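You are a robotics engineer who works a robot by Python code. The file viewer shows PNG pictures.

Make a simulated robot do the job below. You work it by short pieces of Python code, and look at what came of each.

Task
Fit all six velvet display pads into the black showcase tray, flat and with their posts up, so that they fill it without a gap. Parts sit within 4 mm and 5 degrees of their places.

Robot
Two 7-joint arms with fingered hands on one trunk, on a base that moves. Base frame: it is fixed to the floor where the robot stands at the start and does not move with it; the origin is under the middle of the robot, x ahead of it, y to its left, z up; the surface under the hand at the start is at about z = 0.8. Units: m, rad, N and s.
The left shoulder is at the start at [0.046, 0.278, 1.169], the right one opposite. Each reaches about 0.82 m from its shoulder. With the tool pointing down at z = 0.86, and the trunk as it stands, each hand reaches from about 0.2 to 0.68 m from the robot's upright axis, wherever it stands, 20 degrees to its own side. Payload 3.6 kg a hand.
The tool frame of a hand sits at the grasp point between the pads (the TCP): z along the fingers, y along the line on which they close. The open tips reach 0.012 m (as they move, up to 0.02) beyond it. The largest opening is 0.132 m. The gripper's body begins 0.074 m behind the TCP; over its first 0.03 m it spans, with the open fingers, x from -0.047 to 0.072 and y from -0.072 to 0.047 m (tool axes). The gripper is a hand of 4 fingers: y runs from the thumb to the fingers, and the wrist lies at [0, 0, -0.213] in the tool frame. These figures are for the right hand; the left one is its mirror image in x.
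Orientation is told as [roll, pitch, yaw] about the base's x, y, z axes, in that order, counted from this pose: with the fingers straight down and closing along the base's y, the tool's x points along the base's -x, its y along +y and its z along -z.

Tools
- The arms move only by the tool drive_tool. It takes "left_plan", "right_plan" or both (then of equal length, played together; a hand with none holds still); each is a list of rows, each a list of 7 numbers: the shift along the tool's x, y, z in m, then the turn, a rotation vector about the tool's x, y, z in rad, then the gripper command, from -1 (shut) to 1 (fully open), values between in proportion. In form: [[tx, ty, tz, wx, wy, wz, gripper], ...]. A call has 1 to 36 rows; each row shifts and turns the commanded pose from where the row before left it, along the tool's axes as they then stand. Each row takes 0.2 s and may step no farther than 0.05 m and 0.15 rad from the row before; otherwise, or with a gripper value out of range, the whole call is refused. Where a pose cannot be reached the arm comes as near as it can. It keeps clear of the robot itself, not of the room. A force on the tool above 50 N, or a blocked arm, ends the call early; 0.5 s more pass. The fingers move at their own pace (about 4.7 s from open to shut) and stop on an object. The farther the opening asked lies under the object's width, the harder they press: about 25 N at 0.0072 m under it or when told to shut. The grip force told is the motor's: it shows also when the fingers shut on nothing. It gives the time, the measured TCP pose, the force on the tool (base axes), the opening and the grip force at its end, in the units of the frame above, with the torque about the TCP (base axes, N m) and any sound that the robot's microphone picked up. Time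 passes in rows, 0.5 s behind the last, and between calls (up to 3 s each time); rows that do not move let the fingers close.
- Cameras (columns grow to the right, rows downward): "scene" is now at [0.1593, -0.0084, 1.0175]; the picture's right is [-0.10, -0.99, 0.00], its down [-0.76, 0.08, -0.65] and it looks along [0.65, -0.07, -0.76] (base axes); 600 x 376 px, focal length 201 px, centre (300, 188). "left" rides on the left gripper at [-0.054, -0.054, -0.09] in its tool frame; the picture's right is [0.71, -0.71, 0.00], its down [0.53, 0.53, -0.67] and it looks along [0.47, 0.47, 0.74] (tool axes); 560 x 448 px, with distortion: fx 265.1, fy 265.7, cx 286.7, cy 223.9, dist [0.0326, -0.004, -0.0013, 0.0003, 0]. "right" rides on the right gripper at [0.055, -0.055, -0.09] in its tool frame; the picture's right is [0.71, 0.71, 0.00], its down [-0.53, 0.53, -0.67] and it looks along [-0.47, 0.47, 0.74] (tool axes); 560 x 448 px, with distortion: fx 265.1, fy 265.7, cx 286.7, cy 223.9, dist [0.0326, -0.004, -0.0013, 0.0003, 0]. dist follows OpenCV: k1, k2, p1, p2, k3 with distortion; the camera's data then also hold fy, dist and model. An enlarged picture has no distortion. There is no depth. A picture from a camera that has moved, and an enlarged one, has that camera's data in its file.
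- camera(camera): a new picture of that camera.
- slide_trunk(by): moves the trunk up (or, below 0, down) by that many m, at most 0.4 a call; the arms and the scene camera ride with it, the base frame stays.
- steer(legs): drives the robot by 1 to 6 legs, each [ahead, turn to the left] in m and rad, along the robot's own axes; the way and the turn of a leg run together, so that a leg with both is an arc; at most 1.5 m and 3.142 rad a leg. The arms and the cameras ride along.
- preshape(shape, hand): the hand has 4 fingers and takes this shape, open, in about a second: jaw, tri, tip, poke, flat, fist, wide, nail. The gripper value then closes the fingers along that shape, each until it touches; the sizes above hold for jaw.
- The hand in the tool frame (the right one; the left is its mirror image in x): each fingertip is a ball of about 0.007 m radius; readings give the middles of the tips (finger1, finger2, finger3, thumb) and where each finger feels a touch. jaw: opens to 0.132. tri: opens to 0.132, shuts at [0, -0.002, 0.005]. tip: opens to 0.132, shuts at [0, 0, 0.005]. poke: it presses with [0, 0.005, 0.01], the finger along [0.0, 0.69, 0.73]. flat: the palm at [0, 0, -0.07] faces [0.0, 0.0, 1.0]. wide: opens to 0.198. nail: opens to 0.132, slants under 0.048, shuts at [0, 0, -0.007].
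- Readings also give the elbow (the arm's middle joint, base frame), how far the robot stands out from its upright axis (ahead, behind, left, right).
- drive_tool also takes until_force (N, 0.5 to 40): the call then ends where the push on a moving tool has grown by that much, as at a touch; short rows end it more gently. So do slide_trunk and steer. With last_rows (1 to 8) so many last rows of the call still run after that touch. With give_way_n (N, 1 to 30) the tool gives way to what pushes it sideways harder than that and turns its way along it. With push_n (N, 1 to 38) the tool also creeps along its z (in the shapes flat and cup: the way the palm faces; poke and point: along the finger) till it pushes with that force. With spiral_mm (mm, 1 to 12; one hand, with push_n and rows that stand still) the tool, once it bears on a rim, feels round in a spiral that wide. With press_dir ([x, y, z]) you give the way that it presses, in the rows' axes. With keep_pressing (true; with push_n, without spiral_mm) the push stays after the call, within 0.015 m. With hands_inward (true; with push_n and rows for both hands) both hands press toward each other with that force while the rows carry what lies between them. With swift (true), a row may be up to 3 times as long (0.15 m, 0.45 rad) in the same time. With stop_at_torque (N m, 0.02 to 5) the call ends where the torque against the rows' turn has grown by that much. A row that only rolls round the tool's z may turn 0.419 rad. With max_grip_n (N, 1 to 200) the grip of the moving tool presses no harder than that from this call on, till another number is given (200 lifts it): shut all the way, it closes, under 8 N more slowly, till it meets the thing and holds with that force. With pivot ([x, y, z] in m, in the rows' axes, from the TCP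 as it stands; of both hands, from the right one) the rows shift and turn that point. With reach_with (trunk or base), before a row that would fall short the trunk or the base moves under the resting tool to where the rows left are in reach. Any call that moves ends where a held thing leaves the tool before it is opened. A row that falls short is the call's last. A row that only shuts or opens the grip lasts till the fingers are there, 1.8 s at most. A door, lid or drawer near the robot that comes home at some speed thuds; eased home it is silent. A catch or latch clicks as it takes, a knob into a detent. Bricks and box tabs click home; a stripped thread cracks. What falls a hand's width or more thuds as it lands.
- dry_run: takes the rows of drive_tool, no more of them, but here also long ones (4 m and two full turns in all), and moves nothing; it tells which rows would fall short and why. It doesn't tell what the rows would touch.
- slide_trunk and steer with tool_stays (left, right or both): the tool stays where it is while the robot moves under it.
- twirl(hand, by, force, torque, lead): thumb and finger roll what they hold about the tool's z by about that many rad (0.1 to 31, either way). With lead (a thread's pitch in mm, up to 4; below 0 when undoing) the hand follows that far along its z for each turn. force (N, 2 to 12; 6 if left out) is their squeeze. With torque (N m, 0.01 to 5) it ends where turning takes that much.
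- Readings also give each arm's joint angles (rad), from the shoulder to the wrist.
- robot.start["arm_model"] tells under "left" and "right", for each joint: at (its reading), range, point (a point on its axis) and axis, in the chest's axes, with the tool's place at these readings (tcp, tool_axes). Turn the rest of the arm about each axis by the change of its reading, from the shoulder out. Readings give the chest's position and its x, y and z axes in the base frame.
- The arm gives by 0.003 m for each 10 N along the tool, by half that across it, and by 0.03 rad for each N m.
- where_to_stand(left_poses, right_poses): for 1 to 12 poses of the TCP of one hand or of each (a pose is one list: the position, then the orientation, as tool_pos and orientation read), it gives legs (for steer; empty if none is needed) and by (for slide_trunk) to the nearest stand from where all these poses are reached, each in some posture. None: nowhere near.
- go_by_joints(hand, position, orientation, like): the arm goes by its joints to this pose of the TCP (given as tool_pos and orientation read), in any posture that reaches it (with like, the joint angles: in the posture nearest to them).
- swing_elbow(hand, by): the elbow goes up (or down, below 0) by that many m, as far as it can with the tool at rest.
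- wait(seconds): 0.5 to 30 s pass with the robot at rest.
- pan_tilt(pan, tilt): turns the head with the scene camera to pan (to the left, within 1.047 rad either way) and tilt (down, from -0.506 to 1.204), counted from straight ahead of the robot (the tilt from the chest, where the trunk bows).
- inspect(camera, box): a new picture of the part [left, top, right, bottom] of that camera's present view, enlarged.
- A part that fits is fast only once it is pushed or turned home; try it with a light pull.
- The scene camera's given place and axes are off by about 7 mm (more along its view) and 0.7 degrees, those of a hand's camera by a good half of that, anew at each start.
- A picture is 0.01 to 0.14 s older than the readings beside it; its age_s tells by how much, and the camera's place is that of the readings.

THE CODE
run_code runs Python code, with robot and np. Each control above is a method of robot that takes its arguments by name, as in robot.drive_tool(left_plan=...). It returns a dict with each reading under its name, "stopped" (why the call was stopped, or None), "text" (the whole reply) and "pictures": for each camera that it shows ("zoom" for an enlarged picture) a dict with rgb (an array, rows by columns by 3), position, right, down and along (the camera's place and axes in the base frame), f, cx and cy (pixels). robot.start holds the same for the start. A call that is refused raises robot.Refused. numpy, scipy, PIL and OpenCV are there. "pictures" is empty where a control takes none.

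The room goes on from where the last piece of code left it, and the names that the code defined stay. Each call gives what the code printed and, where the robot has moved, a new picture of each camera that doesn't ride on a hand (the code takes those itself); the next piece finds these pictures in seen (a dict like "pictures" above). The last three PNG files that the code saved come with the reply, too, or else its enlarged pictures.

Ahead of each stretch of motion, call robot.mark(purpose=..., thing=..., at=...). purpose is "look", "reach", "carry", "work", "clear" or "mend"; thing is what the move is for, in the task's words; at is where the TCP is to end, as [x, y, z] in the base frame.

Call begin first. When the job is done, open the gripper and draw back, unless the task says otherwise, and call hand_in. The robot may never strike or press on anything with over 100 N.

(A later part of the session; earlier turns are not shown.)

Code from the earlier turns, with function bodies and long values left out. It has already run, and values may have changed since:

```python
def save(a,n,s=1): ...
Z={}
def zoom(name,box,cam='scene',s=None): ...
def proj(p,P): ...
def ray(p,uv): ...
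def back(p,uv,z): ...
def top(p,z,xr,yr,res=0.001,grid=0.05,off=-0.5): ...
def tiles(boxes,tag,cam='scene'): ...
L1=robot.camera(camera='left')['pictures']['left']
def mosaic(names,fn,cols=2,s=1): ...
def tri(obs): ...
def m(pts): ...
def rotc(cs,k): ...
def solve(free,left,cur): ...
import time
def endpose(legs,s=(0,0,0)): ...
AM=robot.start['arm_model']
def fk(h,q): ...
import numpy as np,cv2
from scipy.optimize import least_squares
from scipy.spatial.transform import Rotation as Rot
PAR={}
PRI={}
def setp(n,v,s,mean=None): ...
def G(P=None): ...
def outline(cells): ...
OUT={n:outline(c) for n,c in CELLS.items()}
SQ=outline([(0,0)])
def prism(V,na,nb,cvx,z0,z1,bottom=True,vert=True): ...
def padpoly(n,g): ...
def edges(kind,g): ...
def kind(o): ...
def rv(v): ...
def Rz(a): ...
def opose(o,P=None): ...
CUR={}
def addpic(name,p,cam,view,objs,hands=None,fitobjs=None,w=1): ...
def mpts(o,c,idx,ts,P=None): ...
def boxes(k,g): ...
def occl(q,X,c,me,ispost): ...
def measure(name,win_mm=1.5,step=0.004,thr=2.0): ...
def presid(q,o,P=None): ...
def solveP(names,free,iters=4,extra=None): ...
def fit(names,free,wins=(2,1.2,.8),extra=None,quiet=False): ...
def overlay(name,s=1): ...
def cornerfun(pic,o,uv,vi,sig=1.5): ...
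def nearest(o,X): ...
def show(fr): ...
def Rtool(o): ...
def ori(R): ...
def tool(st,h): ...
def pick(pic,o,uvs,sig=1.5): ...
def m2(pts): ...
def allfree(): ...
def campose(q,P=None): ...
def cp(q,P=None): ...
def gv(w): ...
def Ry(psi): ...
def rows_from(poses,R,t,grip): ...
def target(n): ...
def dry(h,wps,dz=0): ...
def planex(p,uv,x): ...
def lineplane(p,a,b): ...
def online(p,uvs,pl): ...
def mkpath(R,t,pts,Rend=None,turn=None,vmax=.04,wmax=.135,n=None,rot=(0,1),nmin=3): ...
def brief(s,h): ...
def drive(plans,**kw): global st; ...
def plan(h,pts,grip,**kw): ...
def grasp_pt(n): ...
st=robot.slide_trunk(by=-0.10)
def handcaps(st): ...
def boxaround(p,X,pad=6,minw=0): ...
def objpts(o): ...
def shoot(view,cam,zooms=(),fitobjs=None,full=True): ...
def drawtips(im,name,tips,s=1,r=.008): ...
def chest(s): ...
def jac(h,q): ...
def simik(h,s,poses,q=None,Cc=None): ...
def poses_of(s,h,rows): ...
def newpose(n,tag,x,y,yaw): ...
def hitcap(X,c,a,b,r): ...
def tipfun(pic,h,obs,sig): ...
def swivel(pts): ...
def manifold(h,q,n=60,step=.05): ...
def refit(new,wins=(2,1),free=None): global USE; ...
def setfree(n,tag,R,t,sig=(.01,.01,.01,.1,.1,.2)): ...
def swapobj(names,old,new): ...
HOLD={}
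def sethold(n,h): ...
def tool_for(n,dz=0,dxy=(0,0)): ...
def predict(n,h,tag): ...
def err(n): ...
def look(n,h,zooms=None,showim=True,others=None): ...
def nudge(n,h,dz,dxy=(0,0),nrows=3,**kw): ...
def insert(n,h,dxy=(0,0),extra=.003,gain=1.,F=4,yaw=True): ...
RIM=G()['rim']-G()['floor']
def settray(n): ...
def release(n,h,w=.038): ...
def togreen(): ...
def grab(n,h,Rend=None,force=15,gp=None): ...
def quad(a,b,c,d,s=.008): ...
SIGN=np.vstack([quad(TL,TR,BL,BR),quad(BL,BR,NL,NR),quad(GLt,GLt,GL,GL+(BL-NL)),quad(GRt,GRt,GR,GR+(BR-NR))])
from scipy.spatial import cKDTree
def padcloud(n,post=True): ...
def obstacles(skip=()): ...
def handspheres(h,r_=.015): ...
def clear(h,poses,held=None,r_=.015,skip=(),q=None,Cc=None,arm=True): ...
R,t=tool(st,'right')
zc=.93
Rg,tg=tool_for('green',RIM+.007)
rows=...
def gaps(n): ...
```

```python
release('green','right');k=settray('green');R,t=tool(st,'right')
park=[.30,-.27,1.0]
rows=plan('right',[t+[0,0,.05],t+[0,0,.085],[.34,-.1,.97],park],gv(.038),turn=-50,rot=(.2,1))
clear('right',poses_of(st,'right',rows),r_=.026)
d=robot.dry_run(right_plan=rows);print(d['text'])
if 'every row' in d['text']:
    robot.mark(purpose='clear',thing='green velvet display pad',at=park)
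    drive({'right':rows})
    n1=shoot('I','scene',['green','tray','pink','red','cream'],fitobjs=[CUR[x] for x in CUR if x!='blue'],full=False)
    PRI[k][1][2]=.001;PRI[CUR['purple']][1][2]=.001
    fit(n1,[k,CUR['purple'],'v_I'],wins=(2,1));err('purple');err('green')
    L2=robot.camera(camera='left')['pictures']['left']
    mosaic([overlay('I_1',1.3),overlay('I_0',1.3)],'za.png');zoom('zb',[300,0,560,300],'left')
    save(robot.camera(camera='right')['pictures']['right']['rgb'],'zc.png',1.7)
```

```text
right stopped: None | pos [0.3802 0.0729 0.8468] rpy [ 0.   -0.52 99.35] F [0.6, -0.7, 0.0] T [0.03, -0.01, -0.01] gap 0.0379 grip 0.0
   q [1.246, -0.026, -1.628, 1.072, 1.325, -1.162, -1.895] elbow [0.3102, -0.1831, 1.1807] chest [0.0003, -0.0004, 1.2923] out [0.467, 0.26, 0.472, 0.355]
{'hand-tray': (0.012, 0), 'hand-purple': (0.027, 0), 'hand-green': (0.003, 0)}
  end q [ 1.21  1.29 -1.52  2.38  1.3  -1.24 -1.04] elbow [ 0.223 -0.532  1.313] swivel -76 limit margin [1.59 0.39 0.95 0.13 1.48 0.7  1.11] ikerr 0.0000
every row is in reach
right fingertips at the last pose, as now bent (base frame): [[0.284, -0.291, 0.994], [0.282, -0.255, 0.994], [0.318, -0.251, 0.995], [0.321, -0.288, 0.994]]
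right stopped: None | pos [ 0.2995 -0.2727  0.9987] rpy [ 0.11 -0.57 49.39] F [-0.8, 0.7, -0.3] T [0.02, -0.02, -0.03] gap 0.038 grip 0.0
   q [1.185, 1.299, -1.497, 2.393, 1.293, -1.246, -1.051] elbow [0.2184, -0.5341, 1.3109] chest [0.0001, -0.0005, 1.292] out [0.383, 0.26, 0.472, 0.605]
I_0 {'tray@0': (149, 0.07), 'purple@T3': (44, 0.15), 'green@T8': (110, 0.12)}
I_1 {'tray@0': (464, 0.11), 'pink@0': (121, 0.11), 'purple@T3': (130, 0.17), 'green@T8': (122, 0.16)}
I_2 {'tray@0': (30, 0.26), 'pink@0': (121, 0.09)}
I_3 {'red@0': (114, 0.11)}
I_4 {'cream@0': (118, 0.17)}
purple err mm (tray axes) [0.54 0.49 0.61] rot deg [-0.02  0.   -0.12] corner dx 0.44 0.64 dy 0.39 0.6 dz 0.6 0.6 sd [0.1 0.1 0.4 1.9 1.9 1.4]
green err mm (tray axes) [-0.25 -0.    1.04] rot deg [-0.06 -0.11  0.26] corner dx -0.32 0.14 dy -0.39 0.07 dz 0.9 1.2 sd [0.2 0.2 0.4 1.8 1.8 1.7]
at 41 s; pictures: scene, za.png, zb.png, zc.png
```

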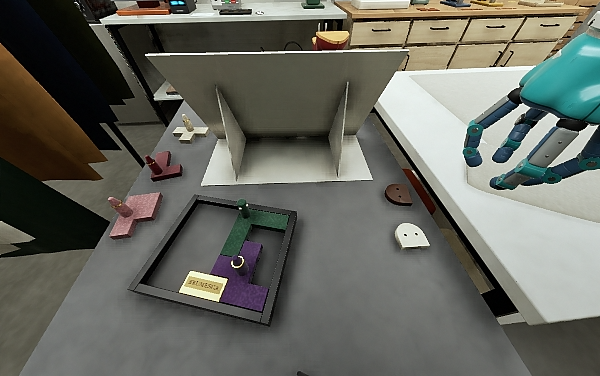

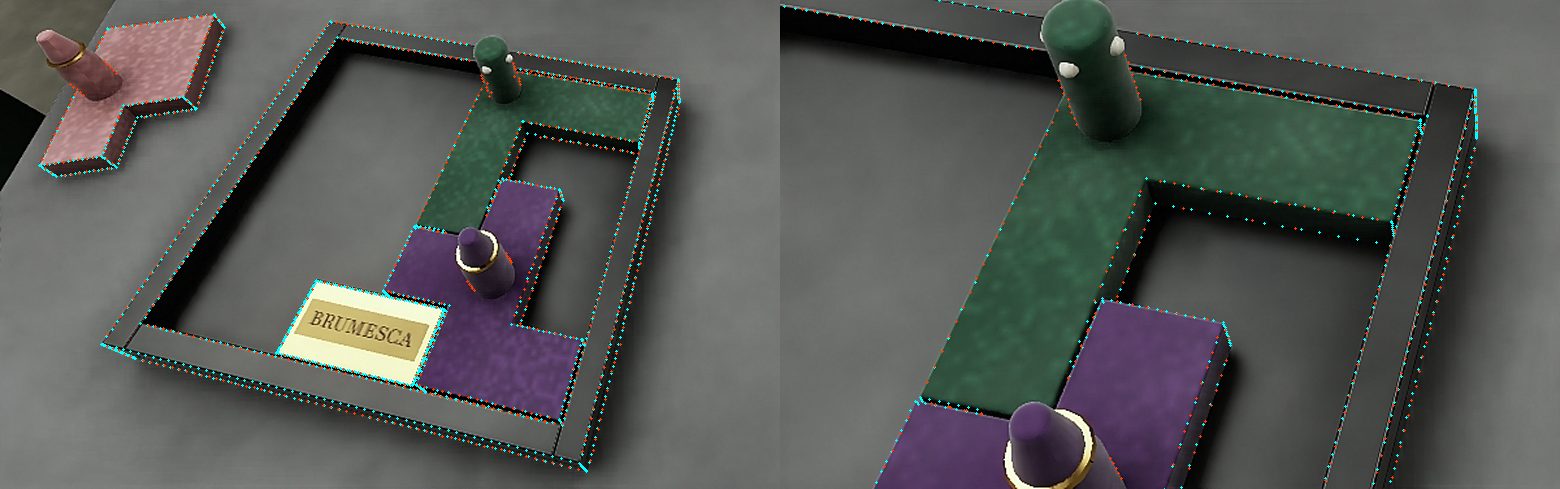

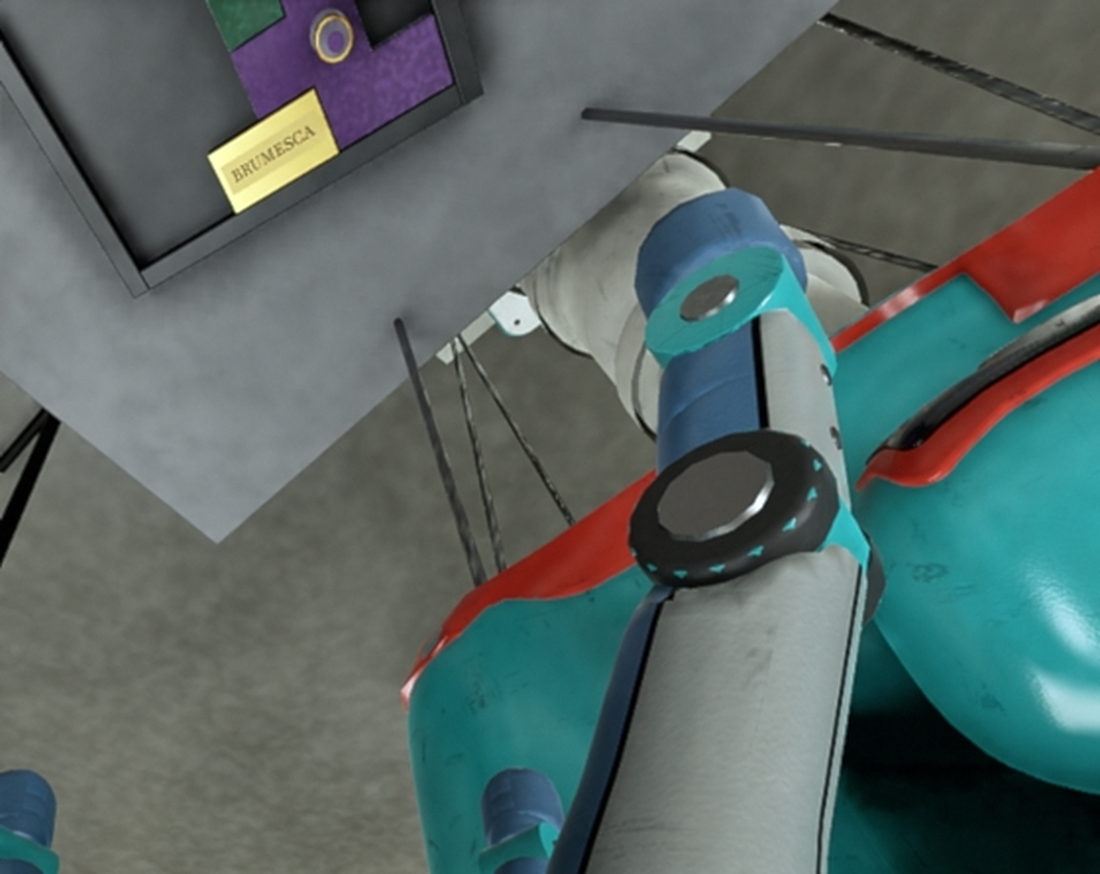

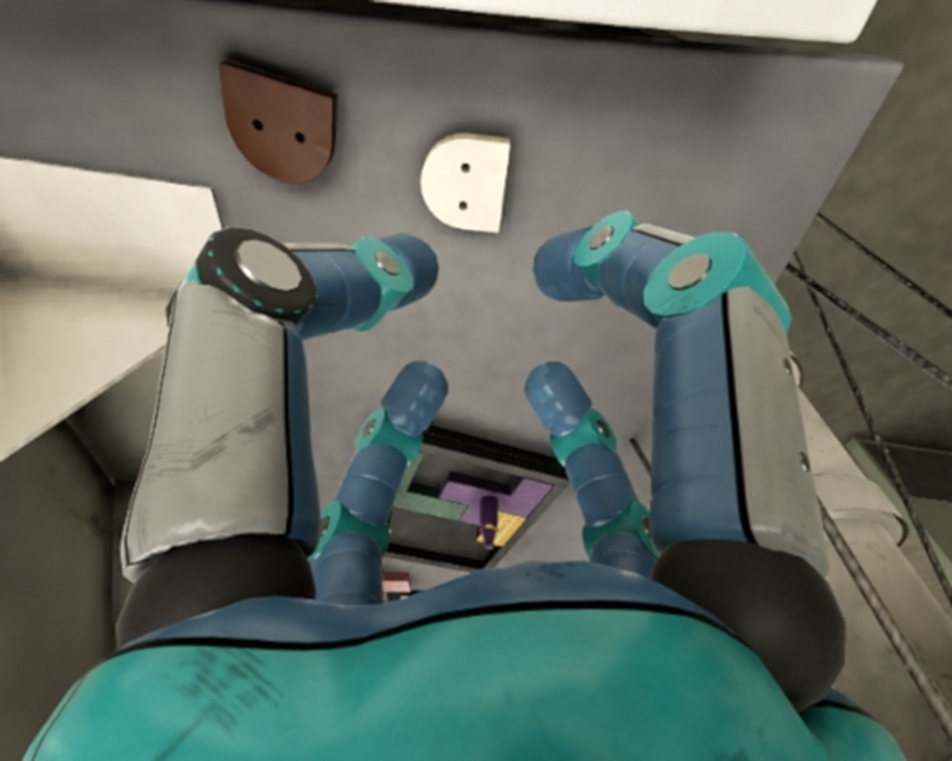

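```python
PAR['geom'][12]=.0113;PRI['geom'][0][12]=.0113;RIM=G()['rim']-G()['floor']
refit(n1)
def sym(p,a,b):
    r_=least_squares(lambda v:(proj(p,[[v[0],v[1],v[2]],[v[0],-v[1],v[2]]])-np.array([a,b])).ravel(),[-.1,.1,.6]);return r_.x,r_.fun
k_=560/1100
print('hip',sym(Z['zb'],np.array((632,410))*k_,np.array((848,268))*k_))
print('knee',sym(Z['zb'],np.array((548,325))*k_,np.array((712,168))*k_))
print('wheel',sym(Z['zb'],np.array((447,362))*k_,np.array((712,138))*k_))
print('L1 knee',sym(L1,np.array((585,168))/1.5,np.array((665,88))/1.5))
print('edge',back(Z['zb'],np.array([(219,543),(835,5)])*k_,.7987))
print(st['stands out'],st['trunk travel left (down, up)'])
def Cc(hd,zs):
    C=Rz(np.radians(hd));return C,np.array([0,0,zs-.018])
def atswivel(h,q,sw):
    M=manifold(h,q,n=80);rg=np.array(AM[h]['range']);M=M[((M>rg[:,0])&(M<rg[:,1])).all(1)];s=np.array([swivel(fk(h,x)[2]) for x in M]);return M[np.argmin(abs(s-sw))]
def toolq(h,q,cc):
    p,R,_=fk(h,q);u,s,vt=np.linalg.svd(cc[0]@R);return u@vt,cc[0]@p+cc[1]
def fakehold(n,R,t):
    Ro,to=opose(CUR[n]);HOLD[n]=(R.T@Ro,R.T@(to-t))
def simjob(n,q,cc,psi,turn0,turn,via=[],via2=[],zc=.93):
    R,t=toolq('left',q,cc);gp=grasp_pt(n);print('---',n,'reach')
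    P=mkpath(R,t,via+[gp+[0,0,.1],gp+[0,0,.05],gp],Rend=Ry(psi),turn=turn0,rot=(0,.85));o=clear('left',P,r_=.03,q=q,Cc=cc,skip=[n]);q=o[-1][0]
    fakehold(n,Ry(psi),gp);Rg,tg=tool_for(n,RIM+.005);print('carry')
    P=mkpath(Ry(psi),gp,[gp+[0,0,.05],[gp[0],gp[1],zc]]+via2+[[tg[0],tg[1],zc],tg+[0,0,.03],tg],Rend=Rg,turn=turn,rot=(.2,.85));o=clear('left',P,n,q=q,Cc=cc);return o[-1][0],tg
for hd,zs,sw in [(0,1.31,25),(0,1.31,45),(-35,1.31,50),(-55,1.38,89)]:
    print('=====',hd,zs,sw);cc=Cc(hd,zs);q=atswivel('left',st['left_joint angles'],sw);print(q,cc[0]@fk('left',q)[2][3]+cc[1])
    q,tg=simjob('red',q,cc,-80,0,151,via=[[.4,.25,1.15]],via2=[[.38,.27,.93]])
    q,tg=simjob('pink',q,cc,112,0,-112,via=[tg+[0,0,.08]])
```

```text
I_0 {'tray@0': (149, 0.06), 'purple@T3': (44, 0.15), 'green@T8': (112, 0.11)} [ 0.0003  0.0001  0.0002 -0.     -0.0007  0.0002]
I_1 {'tray@0': (464, 0.12), 'pink@0': (121, 0.1), 'purple@T3': (130, 0.16), 'green@T8': (122, 0.14)} [ 0.0003  0.0001  0.0002 -0.     -0.0007  0.0002]
I_2 {'tray@0': (30, 0.22), 'pink@0': (121, 0.09)} [ 0.0003  0.0001  0.0002 -0.     -0.0007  0.0002]
I_3 {'red@0': (114, 0.1)} [ 0.0003  0.0001  0.0002 -0.     -0.0007  0.0002]
I_4 {'cream@0': (118, 0.17)} [ 0.0003  0.0001  0.0002 -0.     -0.0007  0.0002]
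hip (array([-0.021 ,  0.0659,  0.8491]), array([ 1.7299,  2.4033, -1.5236, -2.1166]))
knee (array([-0.0208,  0.0763,  0.6504]), array([-2.7222, -3.2727,  2.4312,  2.9229]))
wheel (array([-0.3009,  0.2377, -0.0244]), array([ 0.4285,  0.4999, -0.359 , -0.4188]))
L1 knee (array([-0.0024,  0.065 ,  0.7106]), array([-2.3203, -2.7905,  2.0681,  2.4809]))
edge [[ 0.0837  0.3623  0.7987]
 [ 0.0842 -0.123   0.7987]]
[0.383, 0.26, 0.472, 0.605] [-0.57, 0.106]
===== 0 1.31 25
[ 2.808   0.8592 -2.2428  2.2643 -0.507   0.9253 -0.4944] [0.1329 0.3352 1.6181]
--- red reach
{'hand-sign': (0.041, 12), 'hand-pink': (0.035, 16), 'arm-rack': (-0.009, 9)}
  end q [ 1.32  0.58 -2.12  0.91 -1.03  0.79 -2.56] elbow [0.332 0.364 1.24 ] swivel 43 limit margin [0.18 0.98 0.17 0.25 1.79 1.09 0.44] ikerr 0.0000
carry
{'hand-tray': (0.028, 25), 'pad-tray': (0.005, 25), 'pad-pink': (0.03, 10), 'hand-purple': (0.033, 25), 'pad-purple': (0.003, 23), 'hand-green': (0.028, 25), 'pad-green': (0.006, 25), 'arm-rack': (0.002, 3)}
  end q [ 1.96 -0.16 -2.49  1.62 -0.91  0.25  1.16] elbow [0.298 0.103 1.353] swivel 13 limit margin [0.87 0.24 0.   0.55 1.49 1.18 0.46] ikerr 0.0284
--- pink reach
{'hand-tray': (0.046, 0), 'hand-purple': (0.032, 0), 'hand-green': (0.032, 0), 'hand-rack': (0.034, 11), 'arm-rack': (0.013, 10)}
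  end q [ 1.57  0.68 -2.57  1.58 -1.24  0.31  1.28] elbow [0.335 0.379 1.319] swivel 21 limit margin [0.86 0.27 0.   0.58 1.63 1.64 1.73] ikerr 0.0653
carry
{'hand-sign': (0.029, 11), 'hand-tray': (0.028, 18), 'pad-tray': (0.005, 18), 'pad-purple': (0.036, 18), 'hand-green': (0.023, 18), 'pad-green': (0.006, 18), 'hand-rack': (0.034, 0), 'arm-rack': (0.003, 2)}
  end q [ 1.64  0.42 -2.28  1.63 -1.49  0.57 -0.12] elbow [0.352 0.289 1.32 ] swivel 39 limit margin [1.16 0.82 0.   0.68 1.37 1.4  1.72] ikerr 0.0026
===== 0 1.31 45
[ 2.4855  1.0069 -1.8619  2.2743 -0.7802  1.1278 -0.1809] [0.1933 0.3869 1.5701]
--- red reach
{'hand-sign': (0.041, 12), 'hand-pink': (0.035, 16), 'arm-rack': (-0.051, 7)}
  end q [ 1.25  0.62 -1.92  0.91 -1.23  0.87 -2.51] elbow [0.324 0.378 1.226] swivel 54 limit margin [0.51 1.02 0.54 0.24 1.59 0.88 0.49] ikerr 0.0000
carry
{'hand-tray': (0.028, 25), 'pad-tray': (0.005, 25), 'pad-pink': (0.03, 10), 'hand-purple': (0.033, 25), 'pad-purple': (0.003, 23), 'hand-green': (0.028, 25), 'pad-green': (0.006, 25), 'arm-rack': (-0.033, 6)}
  end q [ 1.46  0.23 -1.93  1.64 -1.77  0.93  1.44] elbow [0.346 0.245 1.255] swivel 66 limit margin [1.33 0.64 0.4  0.54 1.09 1.04 0.52] ikerr 0.0000
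--- pink reach
{'hand-tray': (0.046, 0), 'hand-purple': (0.032, 0), 'hand-green': (0.032, 0), 'hand-rack': (0.034, 11), 'arm-rack': (-0.056, 12)}
  end q [ 1.28  0.92 -2.04  1.59 -1.67  0.7   1.37] elbow [0.292 0.458 1.27 ] swivel 51 limit margin [1.4  0.66 0.53 0.56 1.1  1.04 1.44] ikerr 0.0000
carry
{'hand-sign': (0.029, 11), 'hand-tray': (0.028, 18), 'pad-tray': (0.005, 18), 'pad-purple': (0.036, 18), 'hand-green': (0.023, 18), 'pad-green': (0.006, 18), 'hand-rack': (0.034, 0), 'arm-rack': (-0.056, 0)}
  end q [ 1.44  0.54 -2.    1.64 -1.7   0.82 -0.13] elbow [0.344 0.34  1.277] swivel 58 limit margin [1.42 0.95 0.53 0.67 1.17 1.13 1.62] ikerr 0.0000
===== -35 1.31 50
[ 2.406   1.0231 -1.7696  2.2756 -0.8235  1.1786 -0.1269] [0.3952 0.2052 1.5571]
--- red reach
{'hand-sign': (0.045, 13), 'hand-pink': (0.035, 17), 'arm-rack': (-0.056, 13)}
  end q [ 1.3   1.39 -2.51  1.68 -1.4   0.26 -2.03] elbow [0.469 0.349 1.325] swivel 18 limit margin [0.57 0.29 0.   0.   1.17 0.52 0.95] ikerr 0.0455
carry
{'hand-tray': (0.028, 25), 'pad-tray': (0.005, 25), 'pad-pink': (0.03, 10), 'hand-purple': (0.033, 25), 'pad-purple': (0.003, 23), 'hand-green': (0.028, 25), 'pad-green': (0.006, 25), 'arm-rack': (-0.035, 6)}
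  end q [ 1.1   0.86 -1.83  2.2  -2.25  1.13  2.03] elbow [0.492 0.209 1.219] swivel 76 limit margin [1.33 0.74 0.   0.   0.47 0.84 0.95] ikerr 0.0054
--- pink reach
{'hand-tray': (0.046, 0), 'hand-purple': (0.032, 0), 'hand-green': (0.032, 0), 'hand-rack': (0.034, 11), 'arm-rack': (-0.051, 10)}
  end q [ 0.79  1.65 -2.03  2.07 -2.4   0.46  2.08] elbow [0.412 0.43  1.316] swivel 25 limit margin [1.8  0.66 0.52 0.   0.46 0.84 0.9 ] ikerr 0.0044
carry
{'hand-sign': (0.029, 11), 'hand-tray': (0.028, 18), 'pad-tray': (0.005, 18), 'pad-purple': (0.036, 18), 'hand-green': (0.023, 18), 'pad-green': (0.006, 18), 'hand-rack': (0.034, 0), 'arm-rack': (-0.052, 2)}
  end q [ 1.1   1.28 -1.99  2.23 -2.3   0.86  0.51] elbow [0.479 0.326 1.282] swivel 53 limit margin [1.76 0.65 0.51 0.1  0.5  1.1  0.96] ikerr 0.0000
===== -55 1.38 89
[ 1.682  0.874 -0.925  2.265 -1.086  1.735  0.26 ] [ 0.5094 -0.0214  1.4751]
--- red reach
{'hand-sign': (0.046, 16), 'hand-pink': (0.035, 20), 'arm-rack': (0.025, 8)}
  end q [ 0.28  1.56 -1.8   1.6  -2.21  0.04 -1.29] elbow [0.515 0.299 1.336] swivel 2 limit margin [1.3  0.   0.28 0.   0.66 0.28 1.23] ikerr 0.1667
carry
{'hand-tray': (0.028, 25), 'pad-tray': (0.005, 25), 'pad-pink': (0.03, 10), 'hand-purple': (0.033, 25), 'pad-purple': (0.003, 23), 'hand-green': (0.028, 25), 'pad-green': (0.006, 25), 'arm-rack': (0.039, 17)}
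  end q [-0.14  0.83 -0.8   2.19 -2.71  1.46  1.56] elbow [0.407 0.289 1.137] swivel 122 limit margin [0.68 0.69 0.34 0.03 0.   0.45 1.4 ] ikerr 0.0174
--- pink reach
{'hand-tray': (0.046, 0), 'hand-purple': (0.032, 0), 'hand-green': (0.032, 0), 'hand-rack': (0.034, 11), 'arm-rack': (-0.029, 11)}
  end q [-0.92  1.25 -0.41  1.86 -2.46  0.48  1.78] elbow [0.38  0.428 1.314] swivel 28 limit margin [0.   1.13 1.78 0.03 0.16 0.48 1.08] ikerr 0.0892
carry
{'hand-sign': (0.029, 11), 'hand-tray': (0.028, 18), 'pad-tray': (0.005, 18), 'pad-purple': (0.036, 18), 'hand-green': (0.023, 18), 'pad-green': (0.006, 18), 'hand-rack': (0.034, 0), 'arm-rack': (-0.029, 1)}
  end q [-0.27  1.32 -0.86  2.19 -2.6   0.94  0.37] elbow [0.464 0.346 1.268] swivel 58 limit margin [0.   0.9  1.71 0.14 0.16 1.04 1.08] ikerr 0.0779
at 41 s; pictures: none, as the robot has not moved
```

```python
def ik(h,R,t,sw,cc,q0):
    C,c=cc;rg=np.array(AM[h]['range'])
    def f(q):
        p,Rq,pts=fk(h,q);return np.r_[(C@p+c-t)*10,Rot.from_matrix(C@Rq@R.T).as_rotvec()*3,np.radians((swivel(pts)-sw+180)%360-180)*.3]
    r_=least_squares(f,np.clip(q0,rg[:,0]+.01,rg[:,1]-.01),bounds=(rg[:,0],rg[:,1]));return r_.x,np.abs(r_.fun).max()
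def clearq(h,Q,ccs,held=None,r_=.015,skip=(),pr=True):
    O=obstacles([held]+list(skip));S=handspheres(h,r_);res={};pc=None if held is None else padcloud(held,False)@HOLD[held][0].T+HOLD[held][1]
    def upd(k,v,i):
        if k not in res or v<res[k][0]:res[k]=(round(float(v),3),i)
    for i,q in enumerate(Q):
        cc=ccs[i] if isinstance(ccs,list) else ccs;R,t=toolq(h,q,cc);pts=fk(h,q)[2]@cc[0].T+cc[1]
        s=np.linspace(0,1,15)[:,None];A=np.vstack([pts[1]*(1-s)+pts[3]*s,pts[3]*(1-s)+pts[5]*s])
        for k,T_ in O.items():
            upd('hand-'+k,(T_.query(S[:,:3]@R.T+t)[0]-S[:,3]).min(),i);upd('arm-'+k,T_.query(A)[0].min()-.06,i)
            if held:upd('pad-'+k,T_.query(pc@R.T+t)[0].min(),i)
    if pr:print({k:v for k,v in res.items() if v[0]<.06})
    return res
cc=chest(st);q0=np.array(st['left_joint angles'])
for sw in(150,160,170):
  for psi in (100,):
    gp=grasp_pt('pink');q1,e=ik('left',Ry(psi),gp+[0,0,.055],sw,cc,[.3,.5,-.3,1.6,-2.5,1.7,0]);print('sw',sw,q1.round(2),round(e,3),(cc[0]@fk('left',q1)[2][3]+cc[1]).round(3))
    Q=np.linspace(q0,q1,21);clearq('left',Q,cc,r_=.073)
    print(np.array([np.r_[toolq('left',q,cc)[1],np.degrees(np.arccos(-toolq('left',q,cc)[0][2,2])),cc[0]@fk('left',q)[2][3]+cc[1]] for q in Q[::3]]).round(3))
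    fakehold('pink',Ry(psi),gp);Rg,tg=tool_for('pink',RIM+.005);zc=.885
    q=simik('left',st,[(Ry(psi),gp)],q=q1)[-1][0]
    P=mkpath(Ry(psi),gp,[gp+[0,0,.03],[gp[0],gp[1],zc],[tg[0],tg[1],zc],tg],Rend=Rg,turn=-112,rot=(.1,.8));o=clear('left',P,'pink',q=q,Cc=cc);q=o[-1][0]
    gp=grasp_pt('red');P=mkpath(Rg,tg,[tg+[0,0,.045],[.42,.3,.9],gp+[0,0,.06],gp+[0,0,.04],gp],Rend=Ry(-80),rot=(0.1,.7));o=clear('left',P,r_=.03,q=q,Cc=cc,skip=['red','pink']);q=o[-1][0]
    fakehold('red',Ry(-80),gp);Rg,tg=tool_for('red',RIM+.005)
    P=mkpath(Ry(-80),gp,[gp+[0,0,.04],[.42,.29,.89],[.33,.19,.925],[tg[0],tg[1],.93],tg+[0,0,.03],tg],Rend=Rg,turn=151,rot=(.2,.85));o=clear('left',P,'red',q=q,Cc=cc,skip=['pink'])
print(planex(cp('S1'),np.array([(198,652),(0,548)])/2.5,.357),planex(cp('S1'),np.array([(8,797)])/2.5,.232))
```

```text
sw 150 [ 0.32  0.42 -0.18  1.71 -2.64  1.91  0.5 ] 0.0 [0.148 0.398 1.031]
{'hand-sign': (-0.007, 15), 'hand-red': (0.049, 20), 'hand-pink': (0.057, 19), 'hand-rack': (0.044, 20), 'arm-rack': (-0.009, 11)}
[[ 0.262  0.126  1.252  0.137  0.31   0.405  1.404]
 [ 0.315  0.104  1.233  8.617  0.323  0.406  1.343]
 [ 0.369  0.099  1.207 15.554  0.322  0.407  1.279]
 [ 0.42   0.113  1.169 19.656  0.308  0.409  1.215]
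 [ 0.459  0.149  1.112 20.02   0.28   0.409  1.154]
 [ 0.474  0.204  1.037 16.095  0.239  0.407  1.1  ]
 [ 0.455  0.273  0.95   7.8    0.187  0.403  1.055]]
{'hand-tray': (0.028, 17), 'pad-tray': (0.005, 17), 'pad-purple': (0.036, 17), 'hand-green': (0.02, 17), 'pad-green': (0.006, 17), 'hand-rack': (0.044, 0), 'arm-rack': (-0.012, 10)}
  end q [ 0.59  0.4  -0.83  1.63 -2.44  1.71 -0.81] elbow [0.221 0.363 1.062] swivel 133 limit margin [1.44 0.8  1.74 0.78 0.18 0.14 2.16] ikerr 0.0000
{'hand-tray': (0.045, 0), 'hand-green': (0.027, 0), 'arm-rack': (-0.059, 6)}
  end q [ 0.85  0.55 -0.9   0.91 -2.09  1.31 -2.55] elbow [0.277 0.389 1.135] swivel 111 limit margin [1.75 0.81 1.67 0.74 0.44 0.23 0.45] ikerr 0.0000
{'hand-tray': (0.028, 25), 'pad-tray': (0.005, 25), 'hand-purple': (0.033, 25), 'pad-purple': (0.004, 23), 'hand-green': (0.028, 25), 'pad-green': (0.006, 25), 'arm-rack': (-0.057, 4)}
  end q [ 0.49  0.05 -0.87  1.63 -2.73  1.85  0.74] elbow [0.183 0.261 1.024] swivel 154 limit margin [1.58 0.44 1.67 0.48 0.14 0.   0.48] ikerr 0.0115
sw 160 [ 0.3   0.3  -0.06  1.71 -2.8   1.97  0.37] 0.0 [0.145 0.365 1.017]
{'hand-sign': (0.008, 16), 'hand-red': (0.049, 20), 'hand-rack': (0.044, 20), 'arm-rack': (-0.004, 0)}
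[[ 0.262  0.126  1.252  0.137  0.31   0.405  1.404]
 [ 0.317  0.099  1.237  9.841  0.325  0.401  1.341]
 [ 0.374  0.089  1.216 18.037  0.326  0.398  1.274]
 [ 0.429  0.102  1.182 23.064  0.311  0.395  1.207]
 [ 0.472  0.14   1.127 23.662  0.282  0.39   1.144]
 [ 0.488  0.2    1.049 19.072  0.24   0.384  1.087]
 [ 0.462  0.272  0.955  9.228  0.186  0.374  1.041]]
{'hand-tray': (0.028, 17), 'pad-tray': (0.005, 17), 'pad-purple': (0.036, 17), 'hand-green': (0.02, 17), 'pad-green': (0.006, 17), 'hand-rack': (0.044, 0), 'arm-rack': (0.01, 11)}
  end q [ 0.53  0.33 -0.73  1.63 -2.53  1.77 -0.89] elbow [0.206 0.349 1.046] swivel 140 limit margin [1.42 0.68 1.83 0.78 0.04 0.08 2.08] ikerr 0.0000
{'hand-tray': (0.045, 0), 'hand-green': (0.027, 0), 'arm-rack': (-0.054, 8)}
  end q [ 0.82  0.53 -0.81  0.91 -2.17  1.35 -2.58] elbow [0.273 0.385 1.127] swivel 116 limit margin [1.69 0.74 1.76 0.74 0.35 0.16 0.42] ikerr 0.0000
{'hand-tray': (0.028, 25), 'pad-tray': (0.005, 25), 'hand-purple': (0.033, 25), 'pad-purple': (0.004, 23), 'hand-green': (0.028, 25), 'pad-green': (0.006, 25), 'arm-rack': (-0.054, 7)}
  end q [ 0.47  0.03 -0.86  1.63 -2.75  1.86  0.72] elbow [0.179 0.258 1.022] swivel 155 limit margin [1.53 0.42 1.71 0.48 0.11 0.   0.45] ikerr 0.0150
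sw 170 [ 0.3   0.25 -0.01  1.71 -2.86  1.98  0.32] 0.032 [0.144 0.352 1.013]
{'hand-sign': (0.01, 16), 'hand-red': (0.049, 20), 'hand-rack': (0.044, 20), 'arm-rack': (-0.004, 0)}
[[ 0.262  0.126  1.252  0.137  0.31   0.405  1.404]
 [ 0.318  0.097  1.238 10.393  0.326  0.399  1.341]
 [ 0.376  0.085  1.22  19.147  0.327  0.394  1.273]
 [ 0.432  0.098  1.188 24.576  0.313  0.389  1.205]
 [ 0.477  0.137  1.134 25.267  0.283  0.383  1.14 ]
 [ 0.493  0.199  1.054 20.374  0.24   0.374  1.083]
 [ 0.466  0.272  0.957  9.854  0.185  0.362  1.037]]
{'hand-tray': (0.028, 17), 'pad-tray': (0.005, 17), 'pad-purple': (0.036, 17), 'hand-green': (0.02, 17), 'pad-green': (0.006, 17), 'hand-rack': (0.044, 0), 'arm-rack': (0.016, 11)}
  end q [ 0.52  0.31 -0.71  1.63 -2.56  1.78 -0.91] elbow [0.202 0.344 1.043] swivel 142 limit margin [1.42 0.66 1.86 0.78 0.   0.07 2.06] ikerr 0.0001
{'hand-tray': (0.045, 0), 'hand-green': (0.027, 0), 'arm-rack': (-0.057, 9)}
  end q [ 0.82  0.52 -0.78  0.91 -2.19  1.36 -2.59] elbow [0.272 0.384 1.125] swivel 117 limit margin [1.68 0.72 1.78 0.74 0.32 0.15 0.42] ikerr 0.0000
{'hand-tray': (0.028, 25), 'pad-tray': (0.005, 25), 'hand-purple': (0.033, 25), 'pad-purple': (0.004, 23), 'hand-green': (0.028, 25), 'pad-green': (0.006, 25), 'arm-rack': (-0.056, 5)}
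  end q [ 0.47  0.03 -0.85  1.63 -2.75  1.86  0.72] elbow [0.178 0.258 1.021] swivel 156 limit margin [1.52 0.42 1.71 0.48 0.11 0.   0.44] ikerr 0.0158
[[0.357  0.4341 0.8443]
 [0.357  0.42   1.0051]] [[0.232  0.3706 0.9518]]
at 41 s; pictures: none, as the robot has not moved
```

```python
AX={h:np.array(AM[h]['axis'])/np.linalg.norm(AM[h]['axis'],axis=1,keepdims=True) for h in AM};PT={h:np.array(AM[h]['point']) for h in AM}
TA_={}
for h in AM:
    u,s,vt=np.linalg.svd(np.array(AM[h]['tool_axes']).T);TA_[h]=u@vt
def fk2(h,q):
    R=np.eye(3);t=np.zeros(3);pts=np.zeros((7,3));axs=np.zeros((7,3));at=AM[h]['at']
    for i in range(7):
        p=PT[h][i];pts[i]=R@p+t;axs[i]=R@AX[h][i];Ri=cv2.Rodrigues(AX[h][i]*(q[i]-at[i]))[0];t=t+R@(p-Ri@p);R=R@Ri
    return R@AM[h]['tcp']+t,R@TA_[h],pts,axs
def fk(h,q): return fk2(h,q)[:3]
def jac(h,q):
    p,R,pts,axs=fk2(h,q);return p,R,pts,np.vstack([np.cross(axs,p-pts).T,axs.T])
RG=np.array(AM['left']['range']);TS=cKDTree(SIGN)
def solve6(h,q,R,p_,it=60):
    q=np.array(q,float)
    for _ in range(it):
        p,Rq,pts,J=jac(h,q);e=np.r_[p_-p,cv2.Rodrigues(R@Rq.T)[0].ravel()]
        if np.abs(e).max()<1e-5:return q
        d=J.T@np.linalg.solve(J@J.T+1e-4*np.eye(6),e);q+=d*min(1,.4/np.abs(d).max());q[3]=np.clip(q[3],.25,2.9)
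    return None
def armclear(pts):
    s=np.linspace(0,1,10)[:,None];A=np.vstack([pts[1]*(1-s)+pts[3]*s,pts[3]*(1-s)+pts[5]*s])
    dx=np.maximum(0,.22-A[:,0]);dy=.46-A[:,1];rack=np.where(dy>0,np.hypot(dx,dy),np.where(dx>0,dx,dy)).min()
    return TS.query(A)[0].min()-.06,rack-.06
wrap=lambda q:(q+np.pi)%(2*np.pi)-np.pi
def options(R,t,cc):
    C,c=cc;q=solve6('left',[.8,.7,-1.2,1.5,-1.8,1.3,0],C.T@R,C.T@(t-c))
    if q is None:return np.zeros((0,11))
    M=wrap(manifold('left',q,n=40,step=.15));out=[]
    for x in M:
        if x[5]<0:x=x.copy();x[4]=wrap(x[4]+np.pi);x[5]*=-1;x[6]=wrap(x[6]+np.pi)
        pts=fk('left',x)[2];mg=np.minimum(x-RG[:,0],RG[:,1]-x)[:6].min()
        if mg>0:out.append([swivel(pts),mg,*armclear(pts@C.T+c),*x])
    return np.array(out).reshape(-1,11)
def rng(o,m_=.1,c=.02):
    s=np.sort(o[(o[:,1]>m_)&(o[:,2]>c)&(o[:,3]>c),0])
    if not len(s):return '--'
    g=np.split(s,np.where(np.diff(s)>15)[0]+1);return ','.join('%d..%d'%(x[0],x[-1]) for x in g)
KP=dict(pinkUp=grasp_pt('pink')+[0,0,.045],redLo=grasp_pt('red'),redUp=grasp_pt('red')+[0,0,.045],mid=np.array([.45,.29,.89]),crLo=grasp_pt('cream'),crUp=np.array([.6,.33,.89]),pinkT=target('pink')[1]+[0,0,.085],redT=target('red')[1]+[0,0,.12],crT=target('cream')[1]+[0,0,.085])
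t0=time.time()
for hd in(0,-20,-35,-50,-65):
    for zs in(1.31,1.36,1.41):
        print(hd,zs,'  '.join('%s %s'%(k,rng(options(Ry(hd),v,Cc(hd,zs)))) for k,v in KP.items()))
print(time.time()-t0)
def Rtilt(psi,th,az): # fingers lean by th toward azimuth az
    a=np.radians(az);return rv(np.radians(th)*np.array([np.sin(a),-np.cos(a),0]))@Ry(psi)
gb=grasp_pt('blue')
for hd in(-35,-50,-65,-80):
    for zs in(1.2,1.25,1.31):
        S=Cc(hd,zs)[0]@[.035,.279,0];az=np.degrees(np.arctan2(*(gb-S)[[1,0]]));row=[]
        for th in(20,25,30,35,40,45):
            o=options(Rtilt(hd,th,az),gb,Cc(hd,zs));o=o[o[:,1]>.1]
            row.append('%d: '%th+('--' if not len(o) else '%s best %.3f q4 %.2f'%(rng(o,c=.025),o[:,2].max(),o[0,7])))
        print(hd,zs,' | '.join(row))
```

```text
0 1.31 pinkUp -152..-152,149..149  redLo -153..-64,26..52,127..151  redUp -152..-63,23..43,138..156  mid -152..-152,149..154  crLo --  crUp -155..-58,24..155  pinkT 24..69,125..142  redT 7..133  crT 30..47
0 1.36 pinkUp -152..-152,151..151  redLo -149..-57,24..154  redUp -153..-63,26..57,121..152  mid -152..-152,27..27,145..150  crLo --  crUp --  pinkT 27..80,120..150  redT 16..151  crT 34..51,138..150
0 1.41 pinkUp -147..-147,142..148  redLo --  redUp -154..-59,24..155  mid -147..-147,29..34,141..147  crLo --  crUp --  pinkT 32..152  redT 23..154  crT 31..56,135..146
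-20 1.31 pinkUp --  redLo -153..-116,23..27,144..150  redUp -152..-67,148..154  mid --  crLo --  crUp -154..-65,27..31,143..154  pinkT 36..66,138..138  redT 20..127  crT 38..47
-20 1.36 pinkUp -98..-98,148..148  redLo -147..-104,-75..-72,20..32,141..147  redUp -152..-71,23..31,145..150  mid -150..-150,-90..-90,146..152  crLo --  crUp -155..-67,23..36,139..151  pinkT 33..73,139..151  redT 25..139  crT 34..52,141..147
-20 1.41 pinkUp -99..-89,141..147  redLo -147..-70,15..43,126..151  redUp -152..-74,20..36,141..148  mid -149..-149,-91..-81,25..25,143..149  crLo --  crUp -149..-67,16..47,123..148  pinkT 31..77,136..148  redT 30..152  crT 31..54,138..144
-35 1.31 pinkUp 137..137  redLo -153..-137,22..25,141..153  redUp -145..-140,141..147  mid -138..-133  crLo -78..-72,9..154  crUp -155..-155,-92..-71,27..27,144..156  pinkT 36..67  redT 31..125  crT --
-35 1.36 pinkUp -147..-133,-107..-95,138..149  redLo -150..-134,14..29,134..147  redUp -152..-131,21..28,142..153  mid -149..-122,139..150  crLo --  crUp -152..-147,-106..-77,17..29,137..149  pinkT 31..73,136..148  redT 35..141  crT 32..46,139..139
-35 1.41 pinkUp -142..-104,134..140  redLo -148..-131,6..33,127..146  redUp -149..-87,14..29,135..147  mid -146..-92,13..21,134..146  crLo --  crUp -150..-78,10..35,130..149  pinkT 27..77,133..139  redT 38..149  crT 36..51
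-50 1.31 pinkUp --  redLo -151..-151,7..28,127..150  redUp 17..26,132..144  mid 9..13  crLo -90..-81,2..144  crUp -90..-84,17..28,133..145  pinkT --  redT --  crT --
-50 1.36 pinkUp -145..-123,-11..-11,116..144  redLo -3..29,123..147  redUp 6..26,128..151  mid -138..-111,10..18,121..149  crLo -102..-89,-3..146  crUp -98..-92,5..31,124..154  pinkT 27..67,133..139  redT 39..44,124..145  crT 121..127
-50 1.41 pinkUp -141..-130,-20..-12,110..139  redLo -8..34,115..147  redUp -5..29,123..148  mid -142..-120,11..17,118..142  crLo --  crUp -115..-99,-4..37,117..149  pinkT 29..75,126..133  redT 41..136  crT --
-65 1.31 pinkUp -37..-26  redLo -22..1,101..108  redUp -13..-12  mid -22..-21  crLo -16..128  crUp -13..-10,111..117  pinkT --  redT --  crT --
-65 1.36 pinkUp -46..-16,103..120,148..148  redLo -32..31,96..150  redUp -23..2,103..121  mid -149..-143,-32..-10,106..128  crLo -25..125  crUp -23..10,98..151  pinkT 35..65,101..131  redT --  crT -45..-45,120..120
-65 1.41 pinkUp -51..-11,97..144  redLo -38..143  redUp -32..38,90..145  mid -40..-10,93..144  crLo -154..-121,-37..151  crUp -32..149  pinkT 38..123  redT 72..115  crT -50..-50
3.918858051300049
-35 1.2 20: -- | 25: -- | 30: -- | 35: -- | 40: -- | 45: -- best 0.009 q4 0.54
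-35 1.25 20: -- | 25: -- | 30: -- | 35: -- | 40: -- | 45: --
-35 1.31 20: -- | 25: -- | 30: -- | 35: -- | 40: -- | 45: --
-50 1.2 20: -- | 25: -- best 0.020 q4 0.47 | 30: 12..65 best 0.041 q4 0.70 | 35: 12..89 best 0.045 q4 0.84 | 40: 13..95 best 0.045 q4 0.93 | 45: 14..96 best 0.041 q4 1.01
-50 1.25 20: -- | 25: -- | 30: -- best 0.019 q4 0.39 | 35: 4..55 best 0.037 q4 0.62 | 40: 3..63 best 0.040 q4 0.74 | 45: 8..64 best 0.037 q4 0.82
-50 1.31 20: -- | 25: -- | 30: -- | 35: -- | 40: -- | 45: -- best -0.004 q4 0.30
-65 1.2 20: -6..47 best 0.044 q4 0.59 | 25: -3..62 best 0.065 q4 0.79 | 30: 0..72 best 0.073 q4 0.93 | 35: 1..76 best 0.073 q4 1.02 | 40: 2..77 best 0.068 q4 1.10 | 45: 12..74 best 0.057 q4 1.17
-65 1.25 20: -- | 25: -12..62 best 0.059 q4 0.58 | 30: -11..68 best 0.072 q4 0.75 | 35: -9..66 best 0.073 q4 0.87 | 40: -8..64 best 0.071 q4 0.95 | 45: 13..60 best 0.057 q4 1.01
-65 1.31 20: -- | 25: -- | 30: -- | 35: -19..62 best 0.052 q4 0.52 | 40: -16..54 best 0.055 q4 0.63 | 45: -18..-18,11..46 best 0.052 q4 0.71
-80 1.2 20: -- | 25: -35..51 best 0.062 q4 0.76 | 30: -31..54 best 0.073 q4 0.90 | 35: -27..53 best 0.078 q4 1.01 | 40: -25..49 best 0.077 q4 1.09 | 45: -27..-15,5..28,46..46 best 0.073 q4 1.15
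-80 1.25 20: -- | 25: -46..63 best 0.059 q4 0.53 | 30: -38..63 best 0.075 q4 0.71 | 35: -38..59 best 0.078 q4 0.85 | 40: -34..52 best 0.077 q4 0.93 | 45: -33..-19,10..49 best 0.073 q4 0.99
-80 1.31 20: -- | 25: -- | 30: -- | 35: -48..67 best 0.055 q4 0.47 | 40: -45..53 best 0.059 q4 0.61 | 45: -43..-21,8..48 best 0.057 q4 0.69
at 41 s; pictures: none, as the robot has not moved
```

```python
gp=grasp_pt('pink')
robot.mark(purpose='reach',thing='dark red velvet display pad',at=grasp_pt('red').tolist())
st=robot.steer(legs=[[0,-1.134]]);print(st['text'])
zoom('zb',[300,0,560,300],'left')
```

```text
clock: 45.4
left_tool_pos: [0.2872, 0.0754, 1.2498]
left_orientation: [0.0, 0.002, -0.23]
left_contact_force: [-0.2, -0.3, -0.7]
left_wrist_torque: [0.01, 0.0, -0.01]
left_finger_gap: 0.1321
left_finger_force: 0.0
left_shape: jaw
left_fingertips: [[-0.0733, 0.0008, 0.0056], [0.0, 0.0732, 0.0045], [0.0727, -0.0001, 0.0051], [0.0, -0.0731, 0.0046]]
left_joint angles: [1.682, 0.874, -0.925, 2.265, -1.086, 1.735, 0.26]
left_elbow: [0.3963, 0.3362, 1.4057]
right_tool_pos: [0.2312, -0.3191, 0.9989]
right_orientation: [-0.001, -0.008, 0.633]
right_contact_force: [-0.3, -1.1, 0.6]
right_wrist_torque: [-0.01, 0.02, 0.0]
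right_finger_gap: 0.038
right_finger_force: 0.0
right_shape: jaw
right_fingertips: [[0.0255, -0.0002, 0.0052], [-0.0001, 0.0269, 0.0052], [-0.0263, -0.0009, 0.0049], [-0.0004, -0.0258, 0.0048]]
right_joint angles: [1.187, 1.297, -1.499, 2.393, 1.293, -1.248, -1.049]
right_elbow: [0.0942, -0.557, 1.3122]
trunk travel left (down, up): [-0.57, 0.106]
robot x, y, heading: [-0.0009, 0.0144, -0.227]
stands out: [0.383, 0.26, 0.472, 0.605]
chest position: [0.0025, 0.0136, 1.2924]
chest axes: [[0.9734, -0.2289, -0.0034], [0.2289, 0.9735, 0.0], [0.0033, -0.0008, 1.0]]
head pan, tilt: [-0.101, 0.862]
stops so far: 1
stopped in leg 1: the robot was blocked (the scanner: something stands in the base's way); the commanded pose is now the measured one
at 45 s; pictures: scene, zb.png
```

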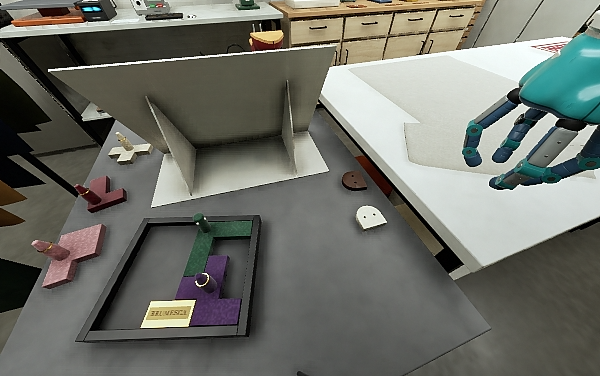

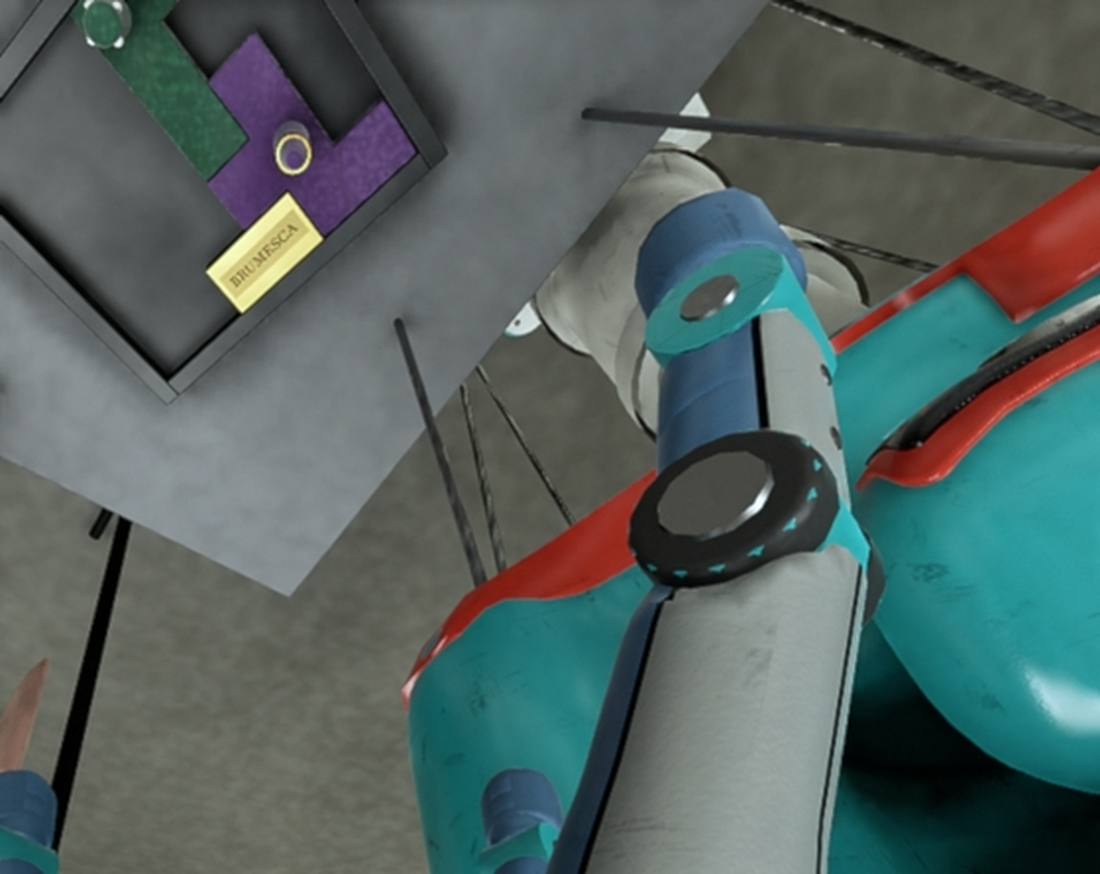

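```python
R7=robot.camera(camera='right')['pictures']['right'];save(R7['rgb'],'za.png',1.7)
zoom('zb',[280,0,560,224],'right');zoom('zc',[380,220,600,376])
for x,y in [(0.66,0.25),(0.7,0.25),(0.75,0.25),(0.78,0.2),(0.8,0.2),(0.82,0.2),(0.84,0.2),(0.82,0),(0.84,0),(0.78,0.3),(0.75,0.4),(0.68,0.4),(0.64,0.5)]:
    w=robot.where_to_stand(left_poses=[[x,y,0.835,0,0,0]]);e=endpose(w['legs'],st['robot x, y, heading']) if w['legs'] is not None else None
    print(x,y,None if e is None else (e[:2].round(3),round(np.degrees(e[2]))),w['by'],w['legs'])
```

```text
0.66 0.25 (array([-0.057,  0.104]), -43) -0.2 [[0.0, -0.785], [-0.1061, 0.0], [0.0, 0.262]]
0.7 0.25 (array([-0.057,  0.104]), -43) -0.2 [[0.0, -0.785], [-0.1061, 0.0], [0.0, 0.262]]
0.75 0.25 (array([1.163, 0.053]), 2) -0.1 [[0.0, 0.26], [1.1643, 0.0], [0.0, 0.002]]
0.78 0.2 (array([1.163, 0.053]), 2) -0.1 [[0.0, 0.26], [1.1643, 0.0], [0.0, 0.002]]
0.8 0.2 (array([ 1.146, -0.02 ]), -13) -0.1 [[0.0, 0.197], [1.1473, 0.0], [0.0, -0.197]]
0.82 0.2 (array([ 1.146, -0.02 ]), -13) -0.1 [[0.0, 0.197], [1.1473, 0.0], [0.0, -0.197]]
0.84 0.2 (array([ 1.146, -0.02 ]), -13) -0.1 [[0.0, 0.197], [1.1473, 0.0], [0.0, -0.197]]
0.82 0 (array([1.163, 0.053]), 17) -0.1 [[0.0, 0.26], [1.1643, 0.0], [0.0, 0.264]]
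0.84 0 (array([ 1.146, -0.02 ]), -13) -0.1 [[0.0, 0.197], [1.1473, 0.0], [0.0, -0.197]]
0.78 0.3 (array([1.163, 0.053]), 2) -0.1 [[0.0, 0.26], [1.1643, 0.0], [0.0, 0.002]]
0.75 0.4 (array([1.163, 0.053]), 2) -0.1 [[0.0, 0.26], [1.1643, 0.0], [0.0, 0.002]]
0.68 0.4 (array([-0.057,  0.104]), -43) -0.2 [[0.0, -0.785], [-0.1061, 0.0], [0.0, 0.262]]
0.64 0.5 (array([-0.057,  0.104]), -43) -0.2 [[0.0, -0.785], [-0.1061, 0.0], [0.0, 0.262]]
at 45 s; pictures: scene, za.png, zb.png, zc.png
```

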